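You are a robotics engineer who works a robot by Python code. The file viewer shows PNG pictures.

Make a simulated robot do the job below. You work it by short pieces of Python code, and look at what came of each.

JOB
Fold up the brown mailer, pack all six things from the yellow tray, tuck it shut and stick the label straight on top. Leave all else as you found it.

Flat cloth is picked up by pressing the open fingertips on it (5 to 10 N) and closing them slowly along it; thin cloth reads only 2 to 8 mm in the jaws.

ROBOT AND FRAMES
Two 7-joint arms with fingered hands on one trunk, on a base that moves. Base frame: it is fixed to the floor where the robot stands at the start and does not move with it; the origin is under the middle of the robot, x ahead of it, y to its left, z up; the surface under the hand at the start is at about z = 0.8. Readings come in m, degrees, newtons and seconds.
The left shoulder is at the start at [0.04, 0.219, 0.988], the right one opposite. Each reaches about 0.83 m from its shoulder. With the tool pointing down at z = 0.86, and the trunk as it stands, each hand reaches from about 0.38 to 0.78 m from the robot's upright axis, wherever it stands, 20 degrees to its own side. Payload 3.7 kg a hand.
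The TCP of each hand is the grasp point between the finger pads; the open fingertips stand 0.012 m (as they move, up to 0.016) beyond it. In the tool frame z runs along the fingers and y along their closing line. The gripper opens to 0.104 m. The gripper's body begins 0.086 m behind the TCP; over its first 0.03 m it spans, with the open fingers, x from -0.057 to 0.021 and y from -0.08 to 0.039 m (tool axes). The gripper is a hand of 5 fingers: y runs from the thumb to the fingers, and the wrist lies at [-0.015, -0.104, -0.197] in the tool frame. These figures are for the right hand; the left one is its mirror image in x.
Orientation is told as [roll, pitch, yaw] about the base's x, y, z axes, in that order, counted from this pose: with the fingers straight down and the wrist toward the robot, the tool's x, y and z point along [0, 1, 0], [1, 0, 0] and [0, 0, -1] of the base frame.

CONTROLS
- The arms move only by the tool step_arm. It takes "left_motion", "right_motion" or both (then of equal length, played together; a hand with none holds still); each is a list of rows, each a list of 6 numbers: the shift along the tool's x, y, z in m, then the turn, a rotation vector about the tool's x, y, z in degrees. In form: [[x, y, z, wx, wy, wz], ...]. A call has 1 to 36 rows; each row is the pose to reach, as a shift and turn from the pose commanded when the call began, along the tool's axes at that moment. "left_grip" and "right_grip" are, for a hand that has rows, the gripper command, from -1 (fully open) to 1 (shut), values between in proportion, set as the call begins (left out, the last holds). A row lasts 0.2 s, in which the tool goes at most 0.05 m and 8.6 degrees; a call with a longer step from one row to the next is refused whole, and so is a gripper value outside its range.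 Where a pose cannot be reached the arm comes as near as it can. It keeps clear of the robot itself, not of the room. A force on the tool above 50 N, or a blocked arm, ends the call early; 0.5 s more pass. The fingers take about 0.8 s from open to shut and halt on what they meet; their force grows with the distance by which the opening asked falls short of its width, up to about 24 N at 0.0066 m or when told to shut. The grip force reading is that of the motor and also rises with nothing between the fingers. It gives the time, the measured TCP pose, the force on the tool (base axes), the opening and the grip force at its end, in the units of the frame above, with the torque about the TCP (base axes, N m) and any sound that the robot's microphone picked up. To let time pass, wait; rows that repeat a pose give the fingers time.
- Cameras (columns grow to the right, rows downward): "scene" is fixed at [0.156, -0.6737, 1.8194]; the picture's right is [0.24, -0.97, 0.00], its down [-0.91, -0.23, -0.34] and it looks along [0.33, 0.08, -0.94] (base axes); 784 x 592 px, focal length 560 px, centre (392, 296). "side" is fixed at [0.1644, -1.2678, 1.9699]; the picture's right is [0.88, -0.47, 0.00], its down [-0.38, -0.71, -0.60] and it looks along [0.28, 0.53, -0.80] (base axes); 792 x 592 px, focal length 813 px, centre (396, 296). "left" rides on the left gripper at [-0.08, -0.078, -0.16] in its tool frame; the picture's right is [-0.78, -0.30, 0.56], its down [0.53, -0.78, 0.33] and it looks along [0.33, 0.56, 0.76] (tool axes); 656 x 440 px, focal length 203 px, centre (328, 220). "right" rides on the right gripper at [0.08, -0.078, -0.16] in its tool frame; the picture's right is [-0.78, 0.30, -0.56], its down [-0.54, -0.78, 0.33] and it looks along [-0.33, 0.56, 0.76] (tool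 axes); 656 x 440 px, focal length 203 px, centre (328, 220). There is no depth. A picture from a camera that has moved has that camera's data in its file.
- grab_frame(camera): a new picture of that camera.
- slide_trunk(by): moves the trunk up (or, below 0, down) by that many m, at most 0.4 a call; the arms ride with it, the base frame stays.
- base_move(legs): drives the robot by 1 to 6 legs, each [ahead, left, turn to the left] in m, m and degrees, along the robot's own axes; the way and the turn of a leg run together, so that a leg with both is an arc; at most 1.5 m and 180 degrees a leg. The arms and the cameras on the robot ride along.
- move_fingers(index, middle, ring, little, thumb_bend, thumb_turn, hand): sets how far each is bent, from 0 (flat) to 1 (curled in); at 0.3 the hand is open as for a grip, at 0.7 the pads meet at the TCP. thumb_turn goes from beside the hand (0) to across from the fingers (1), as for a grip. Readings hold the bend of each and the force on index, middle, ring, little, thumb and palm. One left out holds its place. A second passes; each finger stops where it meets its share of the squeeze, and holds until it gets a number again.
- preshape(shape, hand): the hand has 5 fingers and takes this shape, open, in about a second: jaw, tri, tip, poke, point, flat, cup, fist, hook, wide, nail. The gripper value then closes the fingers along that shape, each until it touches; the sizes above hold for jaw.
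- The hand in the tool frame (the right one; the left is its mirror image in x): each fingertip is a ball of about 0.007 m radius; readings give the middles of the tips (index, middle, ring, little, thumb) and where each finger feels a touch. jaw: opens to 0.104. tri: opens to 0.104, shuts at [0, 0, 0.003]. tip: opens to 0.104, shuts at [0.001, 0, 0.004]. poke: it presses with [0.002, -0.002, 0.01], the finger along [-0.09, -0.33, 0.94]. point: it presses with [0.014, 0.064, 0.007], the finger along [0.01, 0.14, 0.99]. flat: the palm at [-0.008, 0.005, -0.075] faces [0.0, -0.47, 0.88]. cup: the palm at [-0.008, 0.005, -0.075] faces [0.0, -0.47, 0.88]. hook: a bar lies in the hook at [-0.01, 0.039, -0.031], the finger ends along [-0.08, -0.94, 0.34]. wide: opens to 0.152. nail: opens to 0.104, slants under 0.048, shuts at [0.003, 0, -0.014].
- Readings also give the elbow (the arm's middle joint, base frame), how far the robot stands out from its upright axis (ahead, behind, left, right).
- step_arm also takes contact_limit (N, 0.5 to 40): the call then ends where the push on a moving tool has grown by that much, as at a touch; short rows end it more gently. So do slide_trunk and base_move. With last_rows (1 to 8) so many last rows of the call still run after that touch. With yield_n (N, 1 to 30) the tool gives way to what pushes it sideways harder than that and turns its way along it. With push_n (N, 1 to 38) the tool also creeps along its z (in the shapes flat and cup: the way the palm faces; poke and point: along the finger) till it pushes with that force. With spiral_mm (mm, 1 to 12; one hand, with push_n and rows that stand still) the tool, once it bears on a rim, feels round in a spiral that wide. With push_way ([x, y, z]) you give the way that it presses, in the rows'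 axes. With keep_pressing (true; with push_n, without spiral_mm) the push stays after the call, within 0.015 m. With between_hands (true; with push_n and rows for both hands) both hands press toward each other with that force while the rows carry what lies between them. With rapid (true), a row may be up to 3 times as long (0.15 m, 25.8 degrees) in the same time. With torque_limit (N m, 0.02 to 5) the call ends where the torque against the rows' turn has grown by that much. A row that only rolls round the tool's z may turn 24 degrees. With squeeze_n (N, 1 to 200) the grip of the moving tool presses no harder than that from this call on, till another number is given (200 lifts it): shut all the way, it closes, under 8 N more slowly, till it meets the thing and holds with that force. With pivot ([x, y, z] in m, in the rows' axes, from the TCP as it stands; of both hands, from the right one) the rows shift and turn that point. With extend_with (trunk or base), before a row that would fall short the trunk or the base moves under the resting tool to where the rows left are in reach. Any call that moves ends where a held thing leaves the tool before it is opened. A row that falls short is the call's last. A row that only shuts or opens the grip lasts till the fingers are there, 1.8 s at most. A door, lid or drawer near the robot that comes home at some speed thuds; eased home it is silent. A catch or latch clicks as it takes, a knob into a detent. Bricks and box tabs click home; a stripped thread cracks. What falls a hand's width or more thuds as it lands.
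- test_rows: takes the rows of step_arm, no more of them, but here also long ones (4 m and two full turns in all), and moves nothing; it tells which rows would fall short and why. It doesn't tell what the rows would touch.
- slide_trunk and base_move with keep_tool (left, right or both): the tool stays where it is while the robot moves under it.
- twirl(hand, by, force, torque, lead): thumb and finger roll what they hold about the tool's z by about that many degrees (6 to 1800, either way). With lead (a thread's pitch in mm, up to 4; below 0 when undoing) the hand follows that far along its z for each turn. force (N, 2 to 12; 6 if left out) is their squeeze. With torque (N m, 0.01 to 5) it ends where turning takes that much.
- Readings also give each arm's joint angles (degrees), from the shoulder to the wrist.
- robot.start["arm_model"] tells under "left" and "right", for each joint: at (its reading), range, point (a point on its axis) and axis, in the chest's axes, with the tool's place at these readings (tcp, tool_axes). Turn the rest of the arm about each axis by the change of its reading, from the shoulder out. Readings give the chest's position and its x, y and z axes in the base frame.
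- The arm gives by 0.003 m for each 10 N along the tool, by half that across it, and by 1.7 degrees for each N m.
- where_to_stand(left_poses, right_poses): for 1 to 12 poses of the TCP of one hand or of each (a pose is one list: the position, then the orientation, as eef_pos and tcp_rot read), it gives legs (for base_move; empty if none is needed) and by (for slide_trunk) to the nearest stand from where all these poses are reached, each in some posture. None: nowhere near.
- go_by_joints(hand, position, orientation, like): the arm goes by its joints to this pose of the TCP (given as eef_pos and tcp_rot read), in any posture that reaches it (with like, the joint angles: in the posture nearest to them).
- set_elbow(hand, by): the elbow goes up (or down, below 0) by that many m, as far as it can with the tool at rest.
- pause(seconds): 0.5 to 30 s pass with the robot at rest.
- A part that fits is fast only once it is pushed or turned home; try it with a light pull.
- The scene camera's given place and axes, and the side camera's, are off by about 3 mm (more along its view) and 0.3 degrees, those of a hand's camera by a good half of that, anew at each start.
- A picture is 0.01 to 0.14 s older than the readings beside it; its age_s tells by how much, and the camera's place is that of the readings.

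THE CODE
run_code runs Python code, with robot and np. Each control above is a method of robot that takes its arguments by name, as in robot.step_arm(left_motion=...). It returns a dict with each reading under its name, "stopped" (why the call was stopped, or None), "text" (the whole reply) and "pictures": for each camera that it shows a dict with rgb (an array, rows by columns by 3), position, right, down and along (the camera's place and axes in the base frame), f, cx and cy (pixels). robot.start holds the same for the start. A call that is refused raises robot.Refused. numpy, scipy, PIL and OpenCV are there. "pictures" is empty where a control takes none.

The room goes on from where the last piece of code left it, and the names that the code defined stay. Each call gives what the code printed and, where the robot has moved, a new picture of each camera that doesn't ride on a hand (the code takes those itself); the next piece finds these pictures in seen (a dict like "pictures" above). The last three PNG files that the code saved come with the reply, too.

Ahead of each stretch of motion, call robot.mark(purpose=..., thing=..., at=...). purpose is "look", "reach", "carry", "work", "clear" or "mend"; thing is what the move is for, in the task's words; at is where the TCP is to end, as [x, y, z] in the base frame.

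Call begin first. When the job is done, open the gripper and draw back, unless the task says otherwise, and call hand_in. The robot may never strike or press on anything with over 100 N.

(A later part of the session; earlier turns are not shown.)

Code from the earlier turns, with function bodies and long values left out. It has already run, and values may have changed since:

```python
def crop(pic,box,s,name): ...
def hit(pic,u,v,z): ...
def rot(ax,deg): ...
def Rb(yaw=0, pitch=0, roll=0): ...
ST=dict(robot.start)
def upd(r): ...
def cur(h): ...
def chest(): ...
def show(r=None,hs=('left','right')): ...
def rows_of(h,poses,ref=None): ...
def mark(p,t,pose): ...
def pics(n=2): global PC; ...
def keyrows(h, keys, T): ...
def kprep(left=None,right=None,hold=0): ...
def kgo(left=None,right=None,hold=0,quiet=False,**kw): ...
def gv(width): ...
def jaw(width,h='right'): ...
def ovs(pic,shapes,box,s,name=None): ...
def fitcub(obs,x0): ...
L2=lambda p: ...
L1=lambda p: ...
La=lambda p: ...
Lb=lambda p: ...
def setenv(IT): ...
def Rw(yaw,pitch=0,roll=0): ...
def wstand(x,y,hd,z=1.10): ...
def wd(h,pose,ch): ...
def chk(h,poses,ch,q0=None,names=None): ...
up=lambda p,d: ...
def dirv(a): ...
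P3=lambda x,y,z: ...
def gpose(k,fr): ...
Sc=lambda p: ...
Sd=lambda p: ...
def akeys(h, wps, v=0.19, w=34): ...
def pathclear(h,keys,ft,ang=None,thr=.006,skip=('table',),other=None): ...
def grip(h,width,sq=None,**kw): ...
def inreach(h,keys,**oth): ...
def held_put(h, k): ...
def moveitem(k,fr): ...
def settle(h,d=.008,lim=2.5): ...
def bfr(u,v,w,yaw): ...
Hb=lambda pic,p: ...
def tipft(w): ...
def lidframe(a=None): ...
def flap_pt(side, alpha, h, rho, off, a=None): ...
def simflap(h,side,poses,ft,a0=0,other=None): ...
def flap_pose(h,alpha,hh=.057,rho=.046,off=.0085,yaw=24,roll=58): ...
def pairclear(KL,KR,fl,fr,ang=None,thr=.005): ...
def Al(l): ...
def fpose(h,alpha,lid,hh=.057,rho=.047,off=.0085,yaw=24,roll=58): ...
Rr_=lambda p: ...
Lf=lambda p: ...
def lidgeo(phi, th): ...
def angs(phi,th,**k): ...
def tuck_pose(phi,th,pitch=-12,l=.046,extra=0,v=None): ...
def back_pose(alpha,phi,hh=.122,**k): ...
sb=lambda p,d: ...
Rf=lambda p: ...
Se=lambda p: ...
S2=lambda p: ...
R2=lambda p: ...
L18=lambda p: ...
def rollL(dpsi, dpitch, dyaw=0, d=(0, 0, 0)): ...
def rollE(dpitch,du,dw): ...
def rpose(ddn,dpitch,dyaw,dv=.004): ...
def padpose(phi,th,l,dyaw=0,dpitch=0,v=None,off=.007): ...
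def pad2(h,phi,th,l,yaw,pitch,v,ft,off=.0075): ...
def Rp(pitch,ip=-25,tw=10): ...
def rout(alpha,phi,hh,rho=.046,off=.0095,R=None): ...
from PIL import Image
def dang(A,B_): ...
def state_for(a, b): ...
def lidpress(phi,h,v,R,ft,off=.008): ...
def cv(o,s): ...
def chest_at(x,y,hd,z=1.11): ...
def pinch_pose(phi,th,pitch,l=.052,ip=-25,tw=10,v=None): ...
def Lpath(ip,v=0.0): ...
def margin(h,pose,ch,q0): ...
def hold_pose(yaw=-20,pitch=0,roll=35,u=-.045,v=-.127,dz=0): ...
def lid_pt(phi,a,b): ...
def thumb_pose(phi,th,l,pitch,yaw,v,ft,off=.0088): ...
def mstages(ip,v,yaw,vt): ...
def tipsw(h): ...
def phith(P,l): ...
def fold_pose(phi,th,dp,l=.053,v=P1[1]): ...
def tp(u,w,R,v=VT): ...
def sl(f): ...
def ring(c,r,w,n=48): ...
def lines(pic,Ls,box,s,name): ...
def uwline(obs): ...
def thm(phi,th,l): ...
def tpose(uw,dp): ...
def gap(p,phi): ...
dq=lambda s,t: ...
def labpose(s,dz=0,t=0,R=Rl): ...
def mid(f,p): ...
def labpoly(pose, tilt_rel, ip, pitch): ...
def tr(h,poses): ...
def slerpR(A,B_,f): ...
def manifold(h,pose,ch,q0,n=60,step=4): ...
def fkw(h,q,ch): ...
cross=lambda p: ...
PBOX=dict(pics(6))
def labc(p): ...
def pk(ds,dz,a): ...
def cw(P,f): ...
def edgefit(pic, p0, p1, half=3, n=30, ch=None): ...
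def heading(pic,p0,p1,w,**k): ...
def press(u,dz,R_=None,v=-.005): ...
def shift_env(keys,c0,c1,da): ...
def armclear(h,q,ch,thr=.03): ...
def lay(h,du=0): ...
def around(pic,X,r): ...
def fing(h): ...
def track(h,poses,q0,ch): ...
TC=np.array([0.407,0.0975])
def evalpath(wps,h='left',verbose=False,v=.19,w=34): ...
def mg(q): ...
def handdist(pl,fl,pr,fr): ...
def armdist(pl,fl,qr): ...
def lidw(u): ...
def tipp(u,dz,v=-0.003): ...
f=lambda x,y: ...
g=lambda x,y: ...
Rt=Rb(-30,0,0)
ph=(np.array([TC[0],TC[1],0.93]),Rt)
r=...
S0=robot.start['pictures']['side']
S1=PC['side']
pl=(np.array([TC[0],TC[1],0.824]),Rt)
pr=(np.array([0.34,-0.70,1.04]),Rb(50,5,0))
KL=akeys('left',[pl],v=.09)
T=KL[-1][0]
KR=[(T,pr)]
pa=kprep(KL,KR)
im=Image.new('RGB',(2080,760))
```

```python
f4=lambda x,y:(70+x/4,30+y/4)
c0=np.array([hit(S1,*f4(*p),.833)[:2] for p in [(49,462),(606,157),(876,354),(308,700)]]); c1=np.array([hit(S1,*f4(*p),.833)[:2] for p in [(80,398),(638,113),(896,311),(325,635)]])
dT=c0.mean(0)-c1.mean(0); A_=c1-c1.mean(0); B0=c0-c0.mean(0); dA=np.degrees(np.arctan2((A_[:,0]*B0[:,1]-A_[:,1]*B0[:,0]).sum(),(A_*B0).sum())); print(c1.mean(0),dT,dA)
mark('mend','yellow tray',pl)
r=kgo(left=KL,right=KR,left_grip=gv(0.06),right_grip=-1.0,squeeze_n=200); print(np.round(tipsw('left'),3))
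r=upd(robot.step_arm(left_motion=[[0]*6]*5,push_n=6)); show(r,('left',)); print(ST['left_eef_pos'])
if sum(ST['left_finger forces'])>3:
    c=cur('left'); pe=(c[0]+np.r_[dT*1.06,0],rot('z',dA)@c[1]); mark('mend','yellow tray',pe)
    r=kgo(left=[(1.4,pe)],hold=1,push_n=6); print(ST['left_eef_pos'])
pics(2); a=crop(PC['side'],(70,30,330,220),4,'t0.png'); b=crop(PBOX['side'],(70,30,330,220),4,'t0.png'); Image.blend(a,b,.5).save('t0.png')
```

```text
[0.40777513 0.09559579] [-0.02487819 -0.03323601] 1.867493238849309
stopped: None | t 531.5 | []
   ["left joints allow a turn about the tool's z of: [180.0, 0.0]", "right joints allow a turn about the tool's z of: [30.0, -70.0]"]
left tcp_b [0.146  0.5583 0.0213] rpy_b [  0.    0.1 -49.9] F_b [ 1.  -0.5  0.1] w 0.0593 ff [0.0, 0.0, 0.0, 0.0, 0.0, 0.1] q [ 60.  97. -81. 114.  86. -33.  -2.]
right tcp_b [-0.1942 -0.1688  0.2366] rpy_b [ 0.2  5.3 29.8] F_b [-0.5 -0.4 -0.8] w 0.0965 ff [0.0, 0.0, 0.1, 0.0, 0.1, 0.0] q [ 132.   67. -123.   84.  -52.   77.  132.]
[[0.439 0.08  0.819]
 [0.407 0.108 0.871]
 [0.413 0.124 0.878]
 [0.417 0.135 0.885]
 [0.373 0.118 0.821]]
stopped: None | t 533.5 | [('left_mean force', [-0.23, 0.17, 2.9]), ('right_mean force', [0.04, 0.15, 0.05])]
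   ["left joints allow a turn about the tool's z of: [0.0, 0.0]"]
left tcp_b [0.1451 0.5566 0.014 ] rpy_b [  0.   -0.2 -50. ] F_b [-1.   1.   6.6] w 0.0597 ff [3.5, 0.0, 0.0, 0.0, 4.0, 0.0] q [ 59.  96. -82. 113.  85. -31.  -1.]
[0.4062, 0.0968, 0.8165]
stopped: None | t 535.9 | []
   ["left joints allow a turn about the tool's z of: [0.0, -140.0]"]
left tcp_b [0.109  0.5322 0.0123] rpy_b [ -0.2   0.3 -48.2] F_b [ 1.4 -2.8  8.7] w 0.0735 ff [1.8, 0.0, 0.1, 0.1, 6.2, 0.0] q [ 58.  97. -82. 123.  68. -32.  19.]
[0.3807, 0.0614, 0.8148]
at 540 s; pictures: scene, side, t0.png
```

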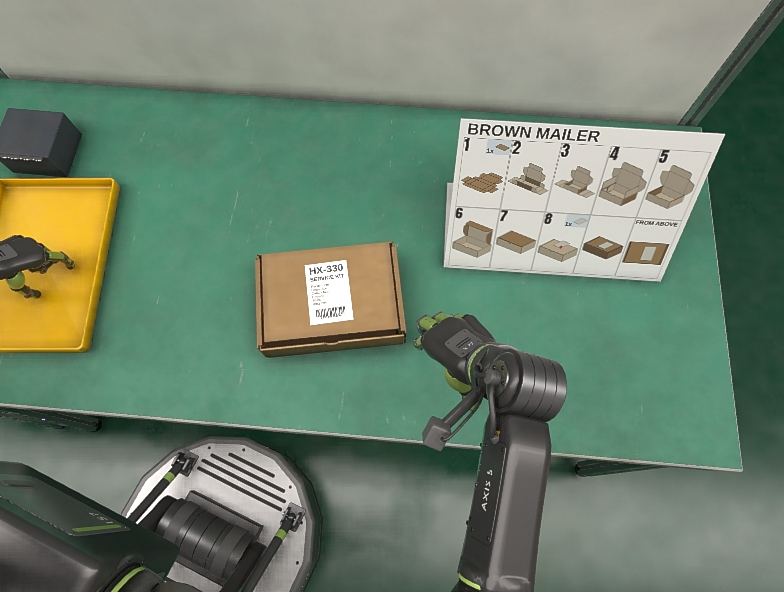

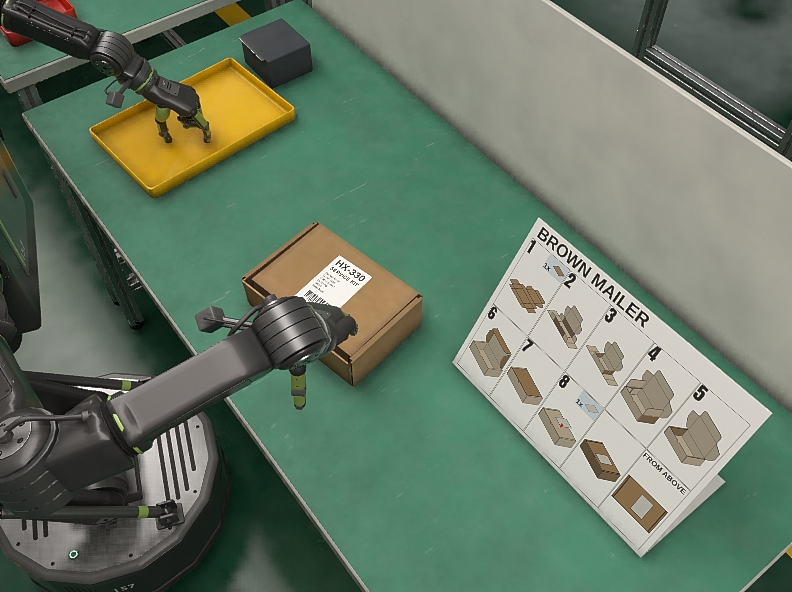

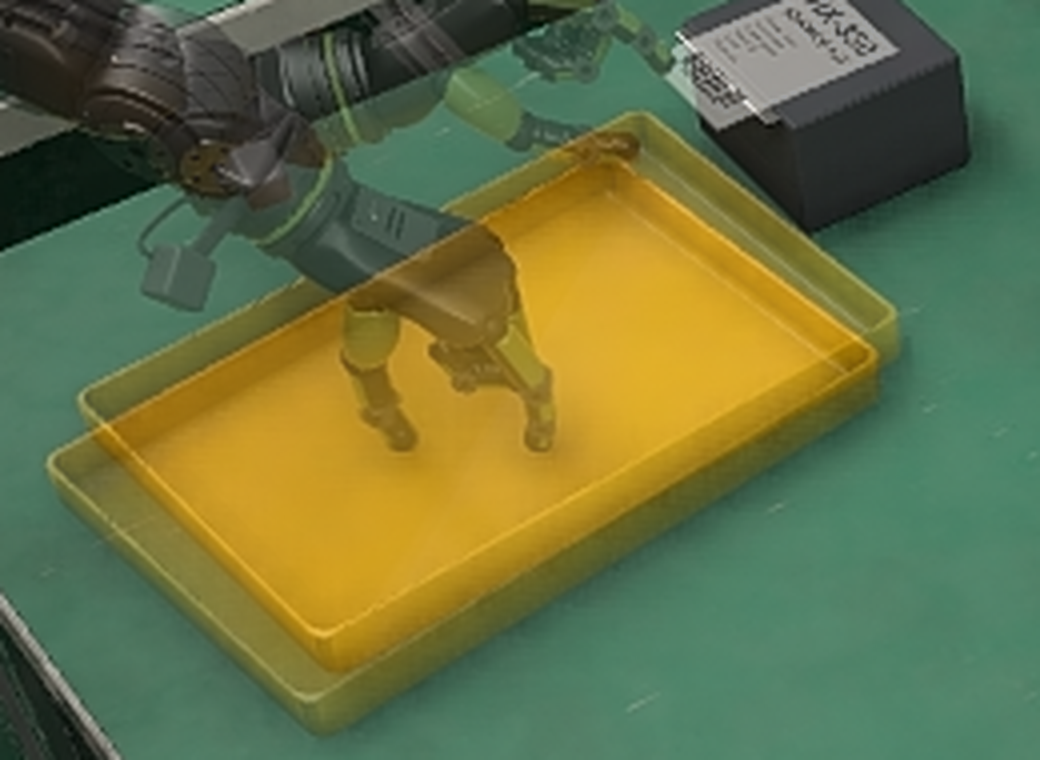

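```python
ch=chest(); el=np.array([c1[2]-c1[3],c1[1]-c1[0]]).mean(0); el/=np.linalg.norm(el); es=np.array([-el[1],el[0]])
print(c1.round(4),c0.round(4),el)
IDX=np.array([0,0.037,0.0035]); print(ST['left_fingertips'])
cor=c1[3]+0.012*el+0.012*es; dC=c0[3]-c1[3]; print(cor,dC)
def ipose(xy,z,R): return (np.r_[xy,z]-R@IDX,R)
for yaw in (-60,-75,-90,-105,-120):
  for pit in (-10,0,8):
    for rol in (0,15):
        R=Rb(yaw,pit,rol); c=cur('left')
        a=ipose(cor+0.014*(el+es),0.822,R); m=(0.55*c[0]+0.45*a[0]+[0,0,0.012],slerpR(c[1],R,.5)); b=ipose(cor+dC,0.822,R)
        K,P,e,mm,ac,qe=evalpath([up(c,.015),m,a,b])
        print(yaw,pit,rol,round(e,4),round(mm),ac,np.round(qe),len(P),'thumb z',round((b[0]+R@[0,-.037,.003])[2],3),tr('left',P[::2]+[P[-1]])[:60])
```

```text
[[ 0.2079  0.1624]
 [ 0.5472  0.2508]
 [ 0.6082  0.0297]
 [ 0.2678 -0.0605]] [[ 0.1812  0.1223]
 [ 0.5176  0.2224]
 [ 0.5853  0.0032]
 [ 0.2474 -0.0984]] [0.96716708 0.25414136]
[[-0.0001, 0.0476, 0.0026], [0.0085, -0.0039, -0.0462], [0.0253, -0.0071, -0.0558], [0.0357, -0.0079, -0.0618], [0.0, -0.0461, 0.0023]]
[ 0.27636904 -0.04588965] [-0.02036737 -0.0379004 ]
-60 -10 0 0.0115 2 104 [ 36. 104. -80. 142.  75.  -8. -15.] 8 thumb z 0.81 left hand would fall short: row 5 (row 5: joint 4 at its end
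-60 -10 15 0.0395 2 89 [  57.  104. -106.  142.    9.   -7.   33.] 9 thumb z 0.81 left hand would fall short: row 5, 6 (row 5: joint 4 at its 
-60 0 0 0.0223 2 126 [ 41.  99. -73. 142.  76. -28.  -7.] 8 thumb z 0.822 left hand would fall short: row 5 (row 5: joint 4 at its end
-60 0 15 0.0587 2 108 [ -1. 103. -41. 142.  32. -17.  26.] 9 thumb z 0.822 left hand would fall short: row 4, 5, 6 (row 4: joint 4 at i
-60 8 0 0.0247 2 145 [ 44.  92. -67. 142.  75. -46.   1.] 8 thumb z 0.833 left hand would fall short: row 5 (row 5: joint 4 at its end
-60 8 15 0.0654 2 134 [ 21.  88. -46. 142.  60. -49.   6.] 9 thumb z 0.832 left hand would fall short: row 4, 5, 6 (row 4: joint 4 at i
-75 -10 0 0.0002 7 107 [ 56. 101. -91. 137. 111. -24. -57.] 11 thumb z 0.81 every row is in reach
-75 -10 15 0.0101 2 103 [ 38. 104. -83. 142.  87.  -7. -49.] 11 thumb z 0.81 every row is in reach
-75 0 0 0.0001 3 135 [ 55.  97. -82. 141.  88. -36. -28.] 10 thumb z 0.822 every row is in reach
-75 0 15 0.0318 2 119 [ 30. 101. -66. 142.  71. -21. -25.] 11 thumb z 0.822 left hand would fall short: row 6, 7 (row 6: joint 4 at its 
-75 8 0 0.0035 2 151 [ 56.  91. -77. 142.  82. -49. -16.] 11 thumb z 0.833 every row is in reach
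-75 8 15 0.0441 2 137 [ 30.  93. -56. 142.  70. -41. -16.] 11 thumb z 0.832 left hand would fall short: row 6, 7 (row 6: joint 4 at its 
-90 -10 0 0.0001 14 113 [ 60.  95. -89. 130. 122. -39. -74.] 13 thumb z 0.81 every row is in reach
-90 -10 15 0.0002 7 105 [ 60. 101. -95. 137. 116. -25. -83.] 14 thumb z 0.81 every row is in reach
-90 0 0 0.0001 10 138 [ 59.  92. -81. 134. 103. -45. -50.] 13 thumb z 0.822 every row is in reach
-90 0 15 0.0053 2 130 [ 52.  99. -82. 142.  87. -30. -49.] 13 thumb z 0.822 every row is in reach
-90 8 0 0.0 7 154 [ 59.  88. -77. 137.  93. -54. -36.] 13 thumb z 0.833 every row is in reach
-90 8 15 0.0215 2 143 [ 46.  94. -70. 142.  79. -41. -37.] 13 thumb z 0.832 left hand would fall short: row 7, 8 (row 7: joint 4 at its 
-105 -10 0 0.0001 22 118 [ 61.  88. -86. 122. 126. -53. -83.] 15 thumb z 0.81 every row is in reach
-105 -10 15 0.0002 15 110 [ 63.  95. -93. 129. 126. -40. -98.] 16 thumb z 0.81 every row is in reach
-105 0 0 0.0 16 146 [ 61.  86. -80. 128. 110. -56. -65.] 15 thumb z 0.822 every row is in reach
-105 0 15 0.0002 8 133 [ 59.  95. -84. 136. 103. -40. -73.] 16 thumb z 0.822 every row is in reach
-105 8 0 0.0002 12 156 [ 61.  83. -77. 132. 100. -62. -52.] 15 thumb z 0.833 every row is in reach
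-105 8 15 0.0001 2 149 [ 58.  92. -79. 142.  87. -46. -54.] 15 thumb z 0.832 every row is in reach
-120 -10 0 0.0002 23 125 [ 62.  79. -83. 116. 126. -66. -90.] 18 thumb z 0.81 every row is in reach
-120 -10 15 0.0002 21 114 [  64.   87.  -89.  122.  128.  -54. -106.] 18 thumb z 0.81 every row is in reach
-120 0 0 0.0002 22 146 [ 63.  79. -79. 122. 113. -67. -76.] 18 thumb z 0.822 every row is in reach
-120 0 15 0.0002 14 140 [ 62.  89. -83. 130. 112. -52. -89.] 18 thumb z 0.822 every row is in reach
-120 8 0 0.0001 17 154 [ 63.  77. -77. 127. 104. -70. -66.] 18 thumb z 0.833 every row is in reach
-120 8 15 0.0002 8 150 [ 61.  88. -79. 136.  99. -53. -74.] 18 thumb z 0.832 every row is in reach
at 559 s; pictures: scene, side
```

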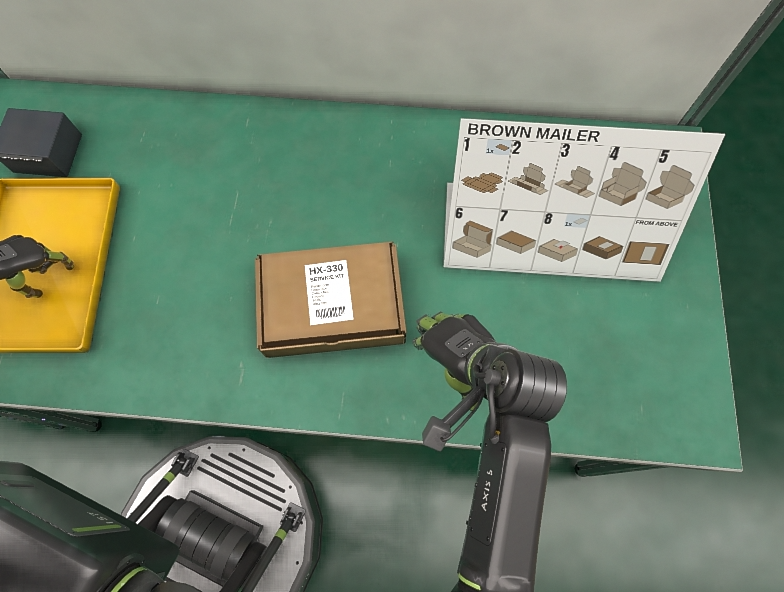

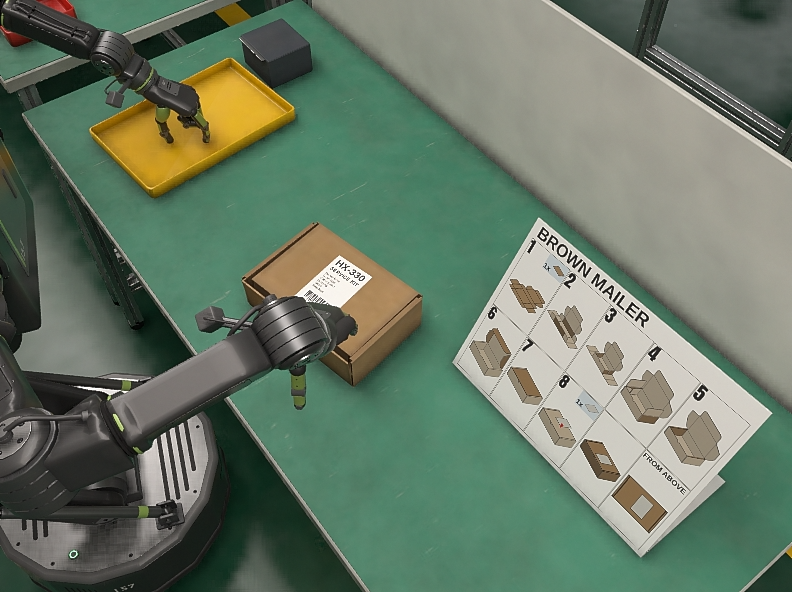

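```python
R=Rb(-105,0,0); c=cur('left')
a=ipose(cor+0.007*(el+es),0.820,R); m=(0.55*c[0]+0.45*a[0]+[0,0,0.014],slerpR(c[1],R,.5))
K,P,e,mm,ac,qe=evalpath([(up(c,.018),'v',.08),m,a],w=40)
t=tr('left',P); print(t)
if t.startswith('every'):
    mark('mend','yellow tray',a); r=kgo(left=K); print(ST['left_eef_pos'],ST['left_fingertips'],np.round(tipsw('left'),4)[[0,4]],a[0])
pics(2); crop(PC['side'],(70,60,270,220),5,'t0.png'); crop(PC['left'],(200,120,500,360),4,'t1.png')
```

```text
every row is in reach
stopped: None | t 565.0 | []
   ["left joints allow a turn about the tool's z of: [150.0, -50.0]"]
left tcp_b [0.0016 0.5055 0.017 ] rpy_b [   0.3    0.3 -125.3] F_b [0.2 0.5 0.7] w 0.0621 ff [0.0, 0.0, 0.1, 0.1, 0.1, 0.1] q [ 58.  89. -77. 120. 117. -60. -78.]
[0.2892, -0.0007, 0.8195] [[0.0002, 0.0366, 0.0033], [0.0085, -0.0039, -0.0462], [0.0253, -0.0071, -0.0558], [0.0357, -0.0079, -0.0618], [0.0009, -0.0394, 0.0028]] [[ 0.2799 -0.0361  0.816 ]
 [ 0.3004  0.0371  0.8169]] [ 0.29093653 -0.00160123  0.8235    ]
at 569 s; pictures: scene, side, t0.png, t1.png
```

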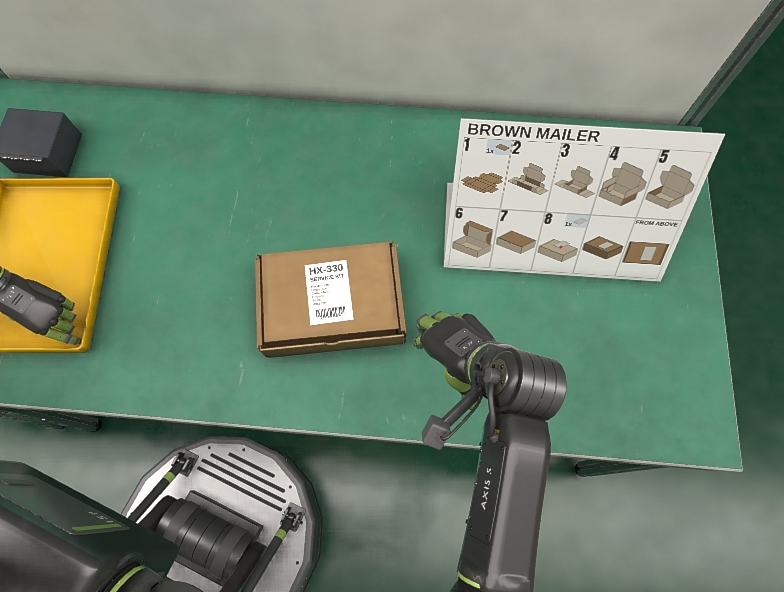

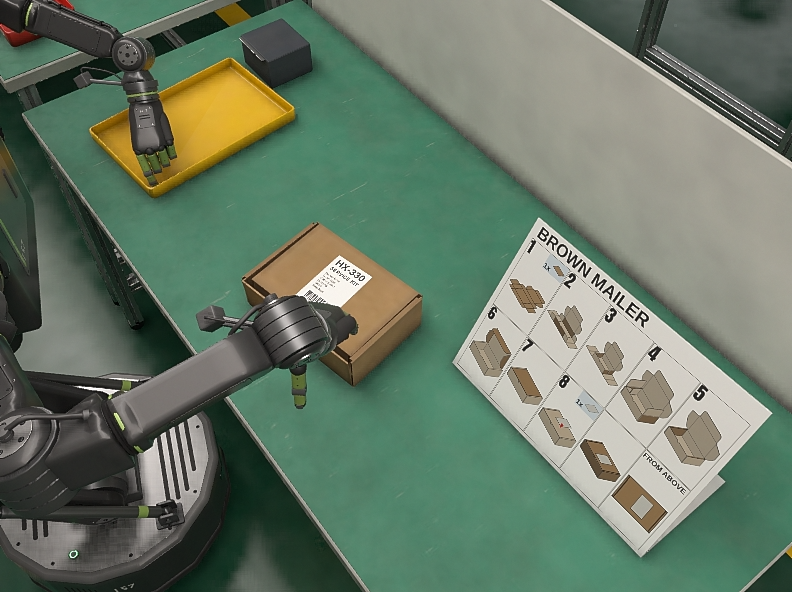

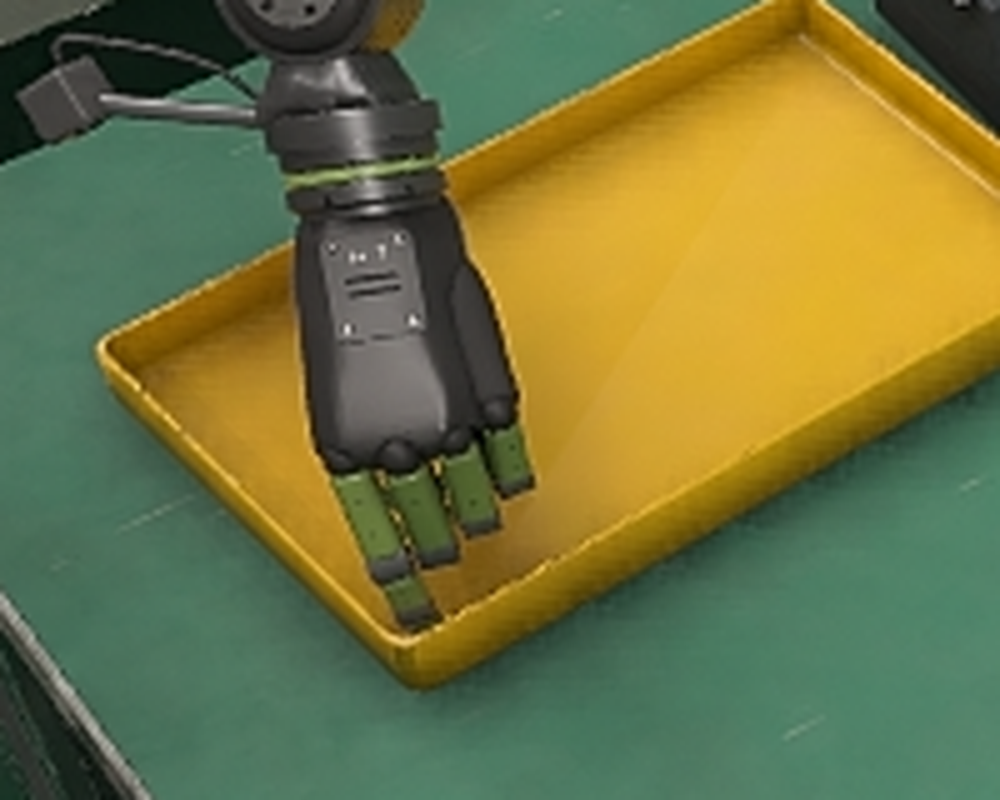

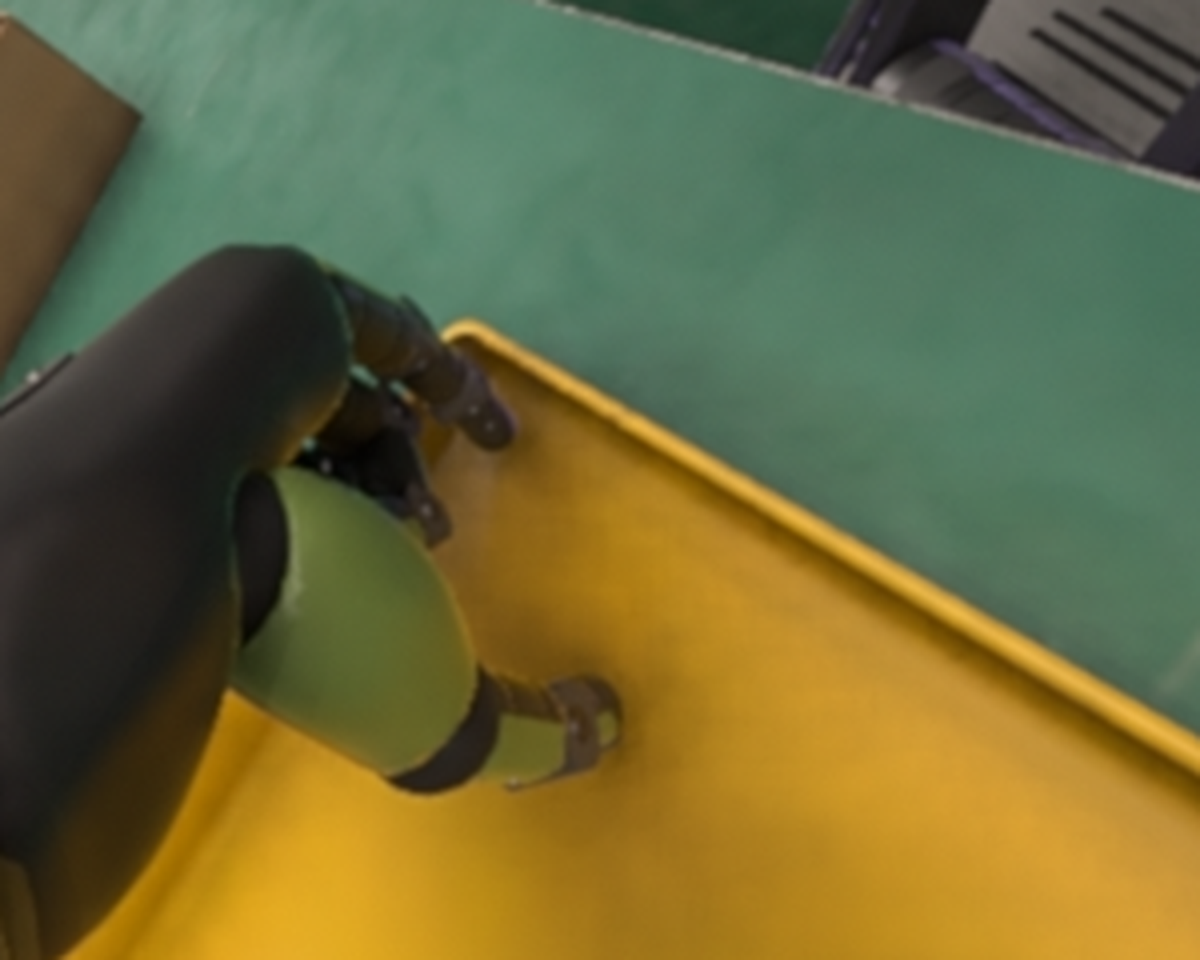

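```python
b0=ipose(cor+0.001*(el+es),0.818,R); b=ipose(cor+dC+0.001*es,0.818,R)
K=akeys('left',[b0,b],v=.045); t=tr('left',keyrows('left',K,K[-1][0])); print(t)
if t.startswith('every'):
    mark('mend','yellow tray',b); r=kgo(left=K,contact_limit=12); print(ST['left_eef_pos'],np.round(tipsw('left'),4)[[0,4]])
pics(2); a_=crop(PC['side'],(70,30,330,220),4,'t0.png'); b_=crop(PBOX['side'],(70,30,330,220),4,'t0.png'); Image.blend(a_,b_,.5).save('t0.png')
```

```text
every row is in reach
stopped: None | t 574.5 | []
   ["left joints allow a turn about the tool's z of: [180.0, -50.0]"]
left tcp_b [-0.0352  0.4704  0.0186] rpy_b [-1.00e-01 -3.00e-01 -1.25e+02] F_b [3.6 1.9 3.3] w 0.0618 ff [5.6, 0.0, 0.0, 0.0, 0.0, 0.1] q [ 57.  86. -77. 127. 111. -56. -66.]
[0.2668, -0.0464, 0.8211] [[ 0.2576 -0.0819  0.818 ]
 [ 0.2759 -0.0087  0.8186]]
at 579 s; pictures: scene, side, t0.png
```

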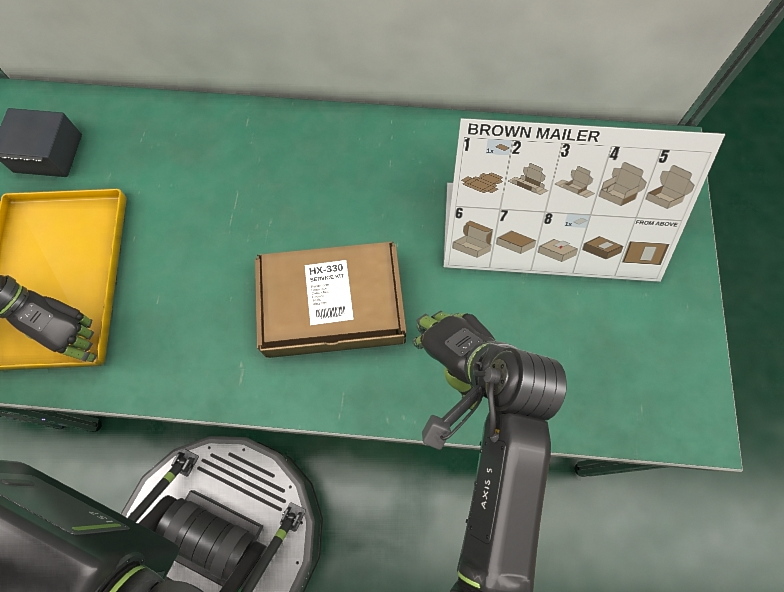

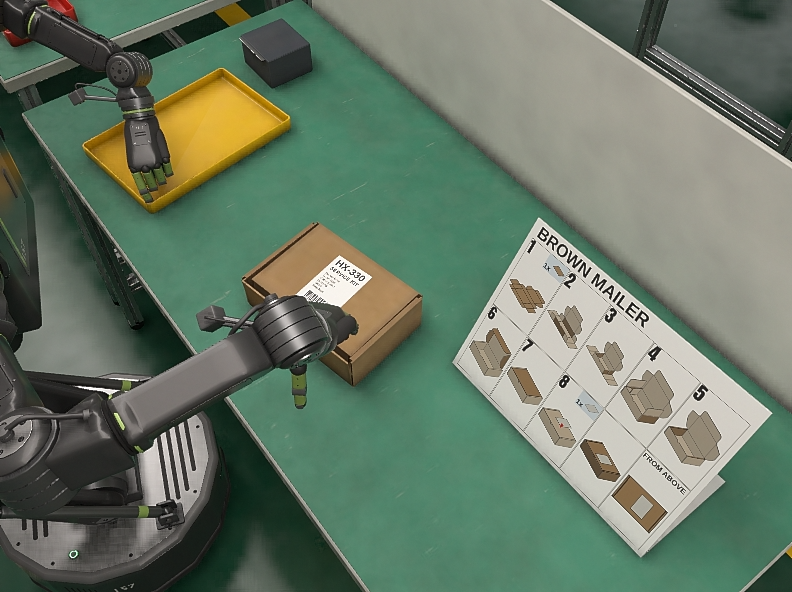

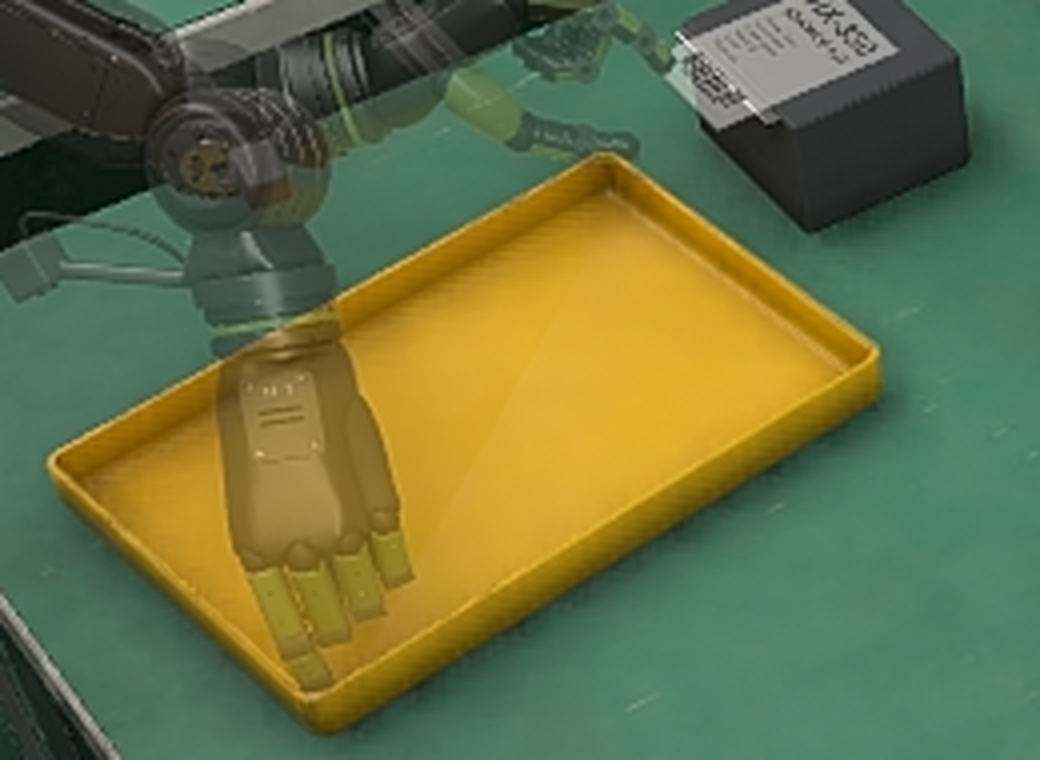

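```python
c=cur('left'); dd=np.r_[(el+es)/np.sqrt(2),0]
w1=(c[0]+0.014*dd+[0,0,0.003],c[1]); w2=(c[0]+0.035*dd+[0,0,0.05],c[1]); w3=(c[0]+0.09*dd+[0,0,0.17],rot('z',10)@c[1])
K=akeys('left',[(w1,'v',.07),(w2,'v',.14),w3]); P=keyrows('left',K,K[-1][0]); t=tr('left',P); print(t,len(P))
if t.startswith('every'):
    mark('clear','yellow tray',w3)
    n=next(i for i,p in enumerate(P) if p[0][2]>0.86)+1
    r=upd(robot.step_arm(left_motion=rows_of('left',P[:n],c)))
    if not r['stopped']: r=upd(robot.step_arm(left_motion=rows_of('left',P[n:],P[n-1]),left_grip=-1.0))
    show(r); print(ST['left_eef_pos'],ST['right_eef_pos'])
pics(4)
a_=crop(PC['side'],(0,0,792,592),1.6,'t0.png'); b_=crop(S0,(0,0,792,592),1.6,'t0.png'); Image.blend(a_,b_,.5).save('t0.png')
crop(PC['scene'],(240,225,420,370),6,'t1.png'); crop(PC['right'],(100,20,460,300),3.5,'t2.png')
```

```text
every row is in reach 7
stopped: None | t 584.7 | []
   ["left joints allow a turn about the tool's z of: [140.0, -80.0]"]
left tcp_b [0.0355 0.5272 0.1895] rpy_b [   0.    -0.2 -115. ] F_b [-0.4  0.6  0.5] w 0.098 ff [0.0, 0.0, 0.0, 0.0, 0.0, 0.0] q [ 71.  94. -57. 116. 130. -83. -60.]
right tcp_b [-0.1935 -0.1702  0.2377] rpy_b [ 0.2  5.3 29.8] F_b [-0.3  0.2 -0.3] w 0.0965 ff [0.1, 0.0, 0.0, 0.1, 0.0, 0.0] q [ 132.   67. -123.   84.  -52.   77.  131.]
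[0.3135, 0.0313, 0.992] [0.3396, -0.7022, 1.0402]
at 593 s; pictures: scene, side, t0.png, t1.png, t2.png
```

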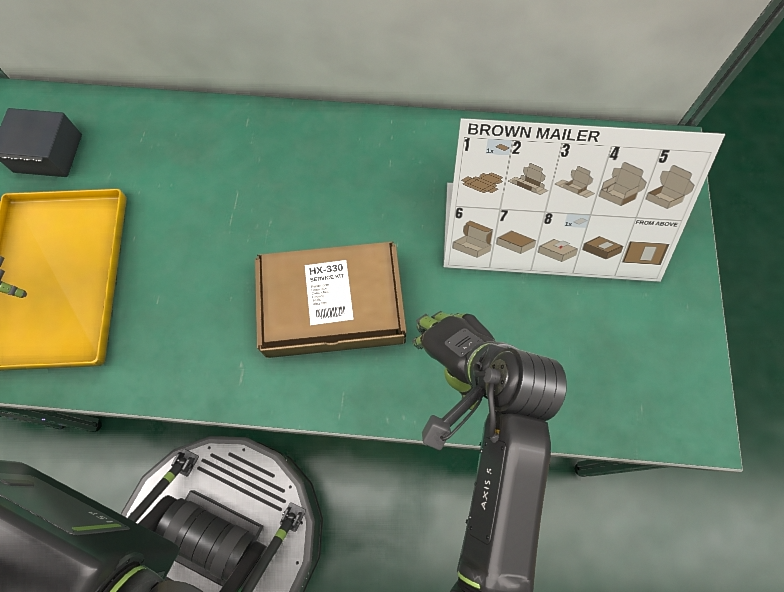

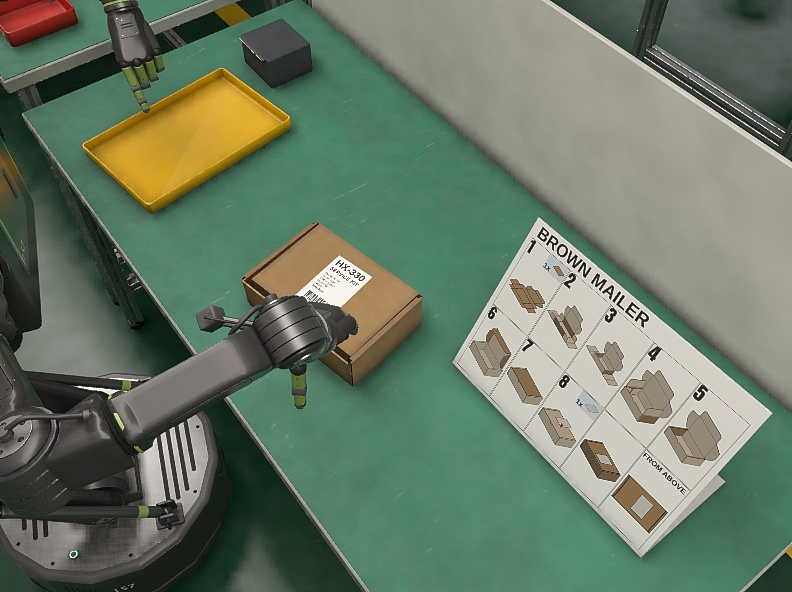

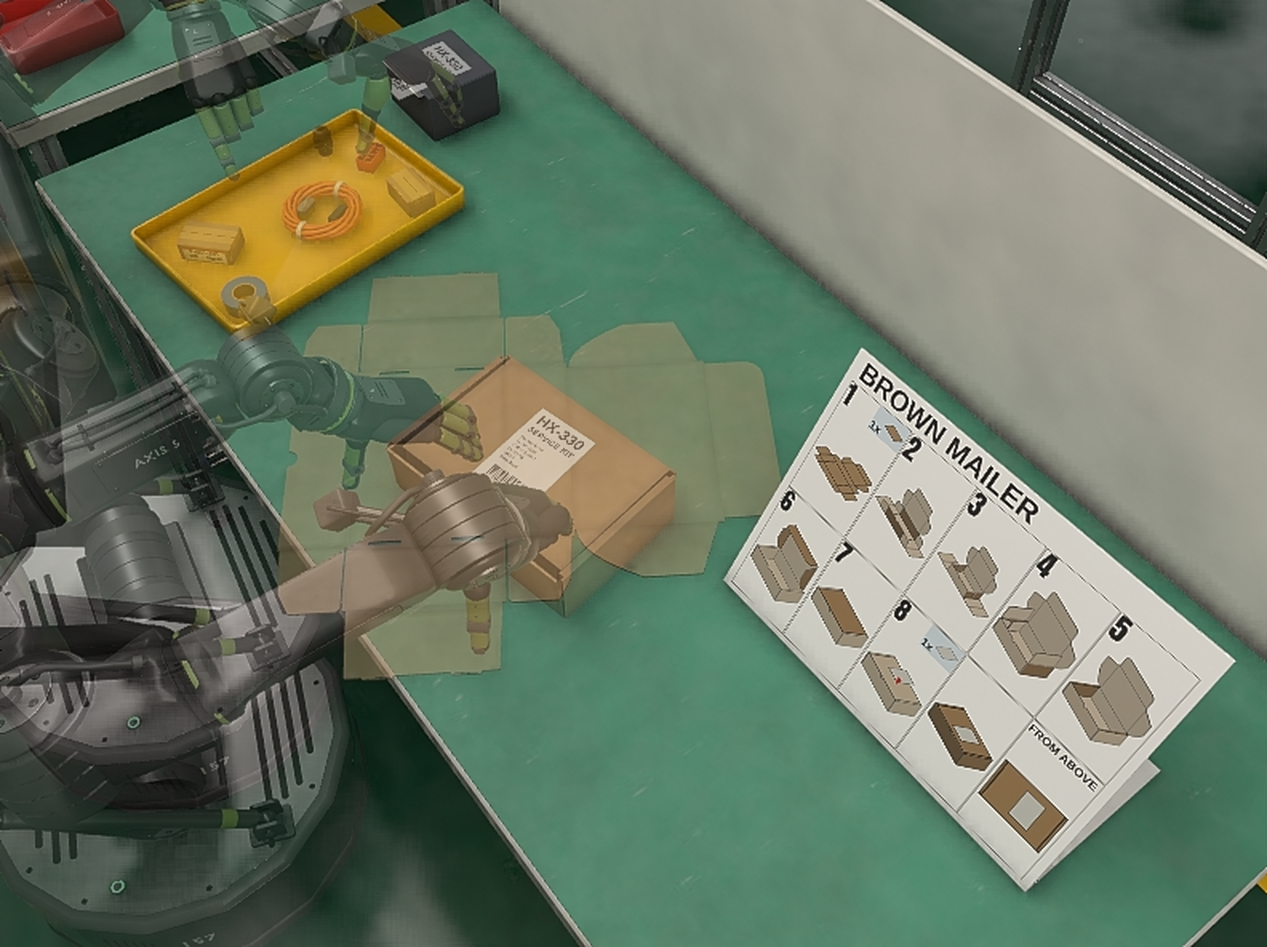

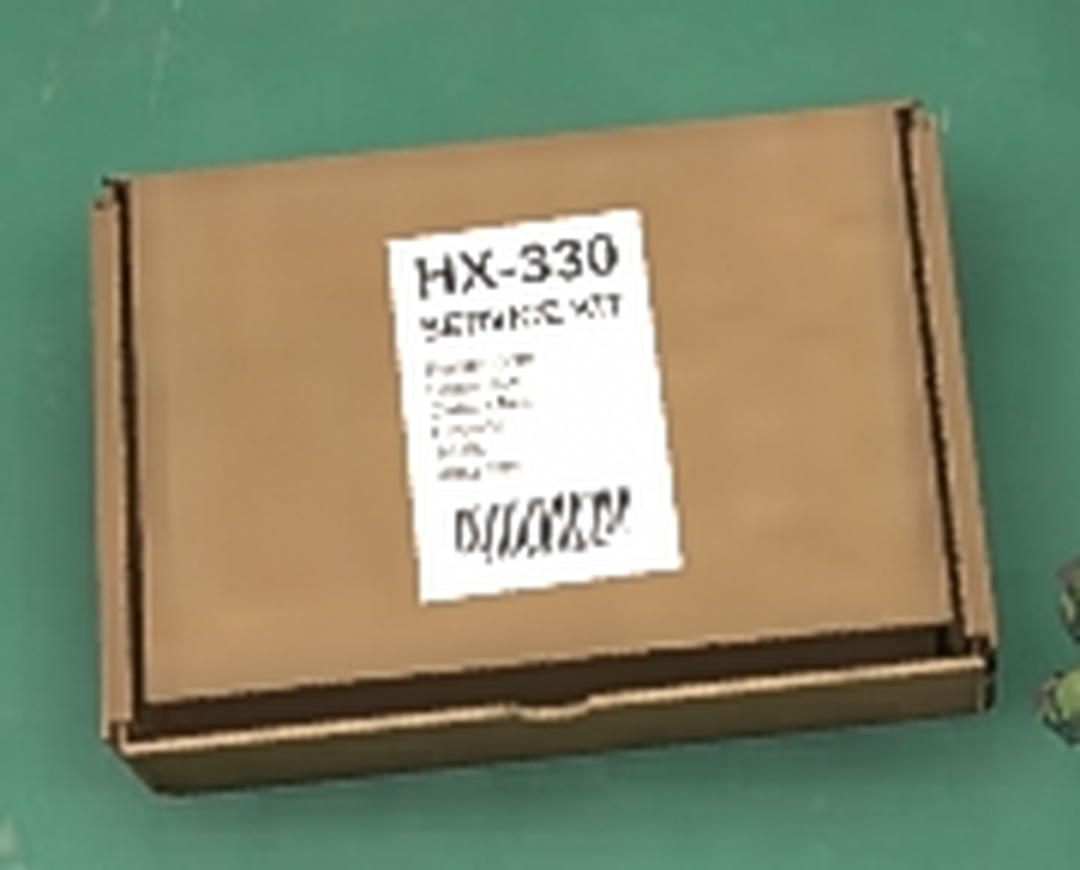

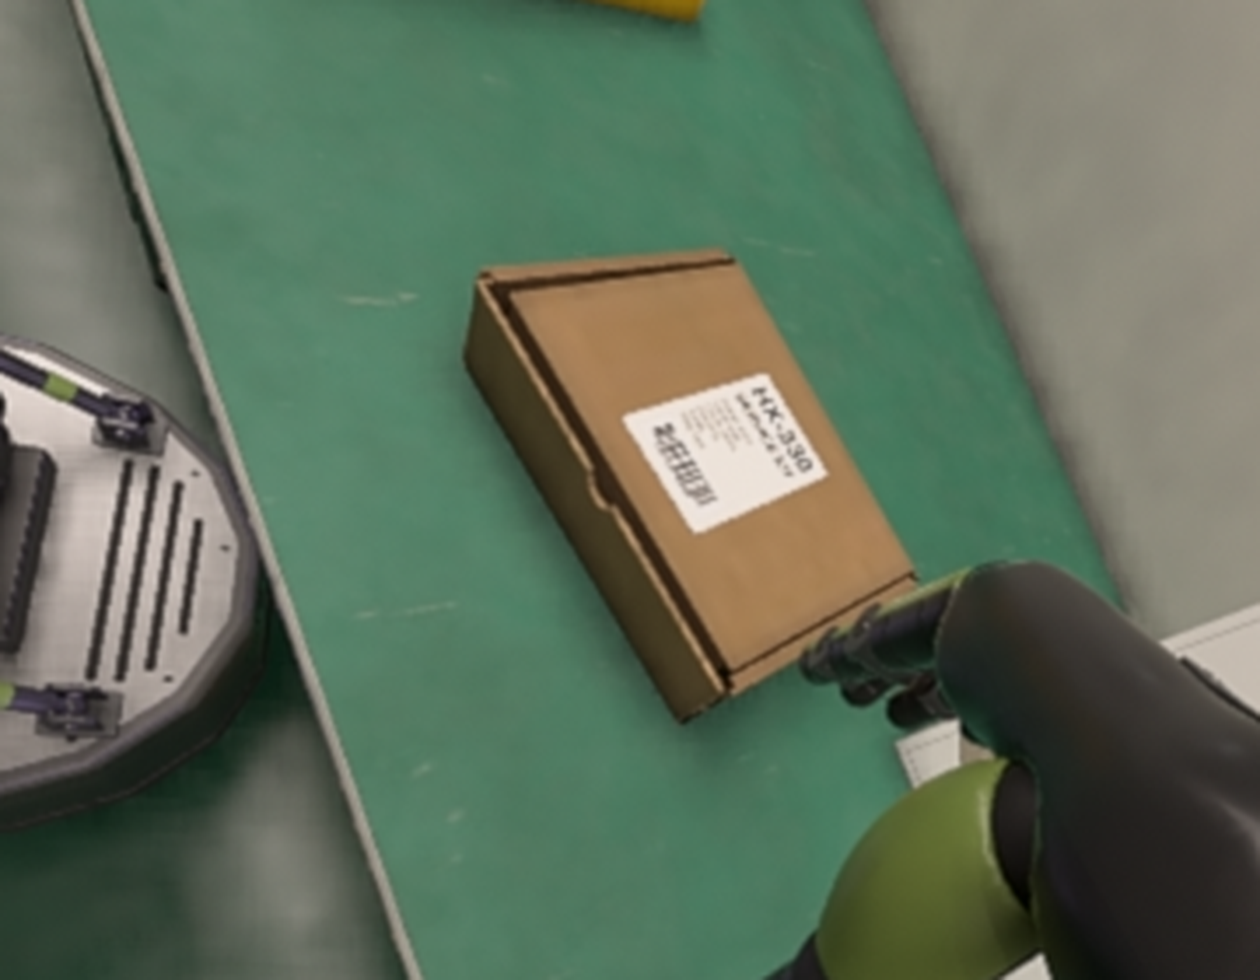

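Request:
hand_in()

```text
Handed in.
```

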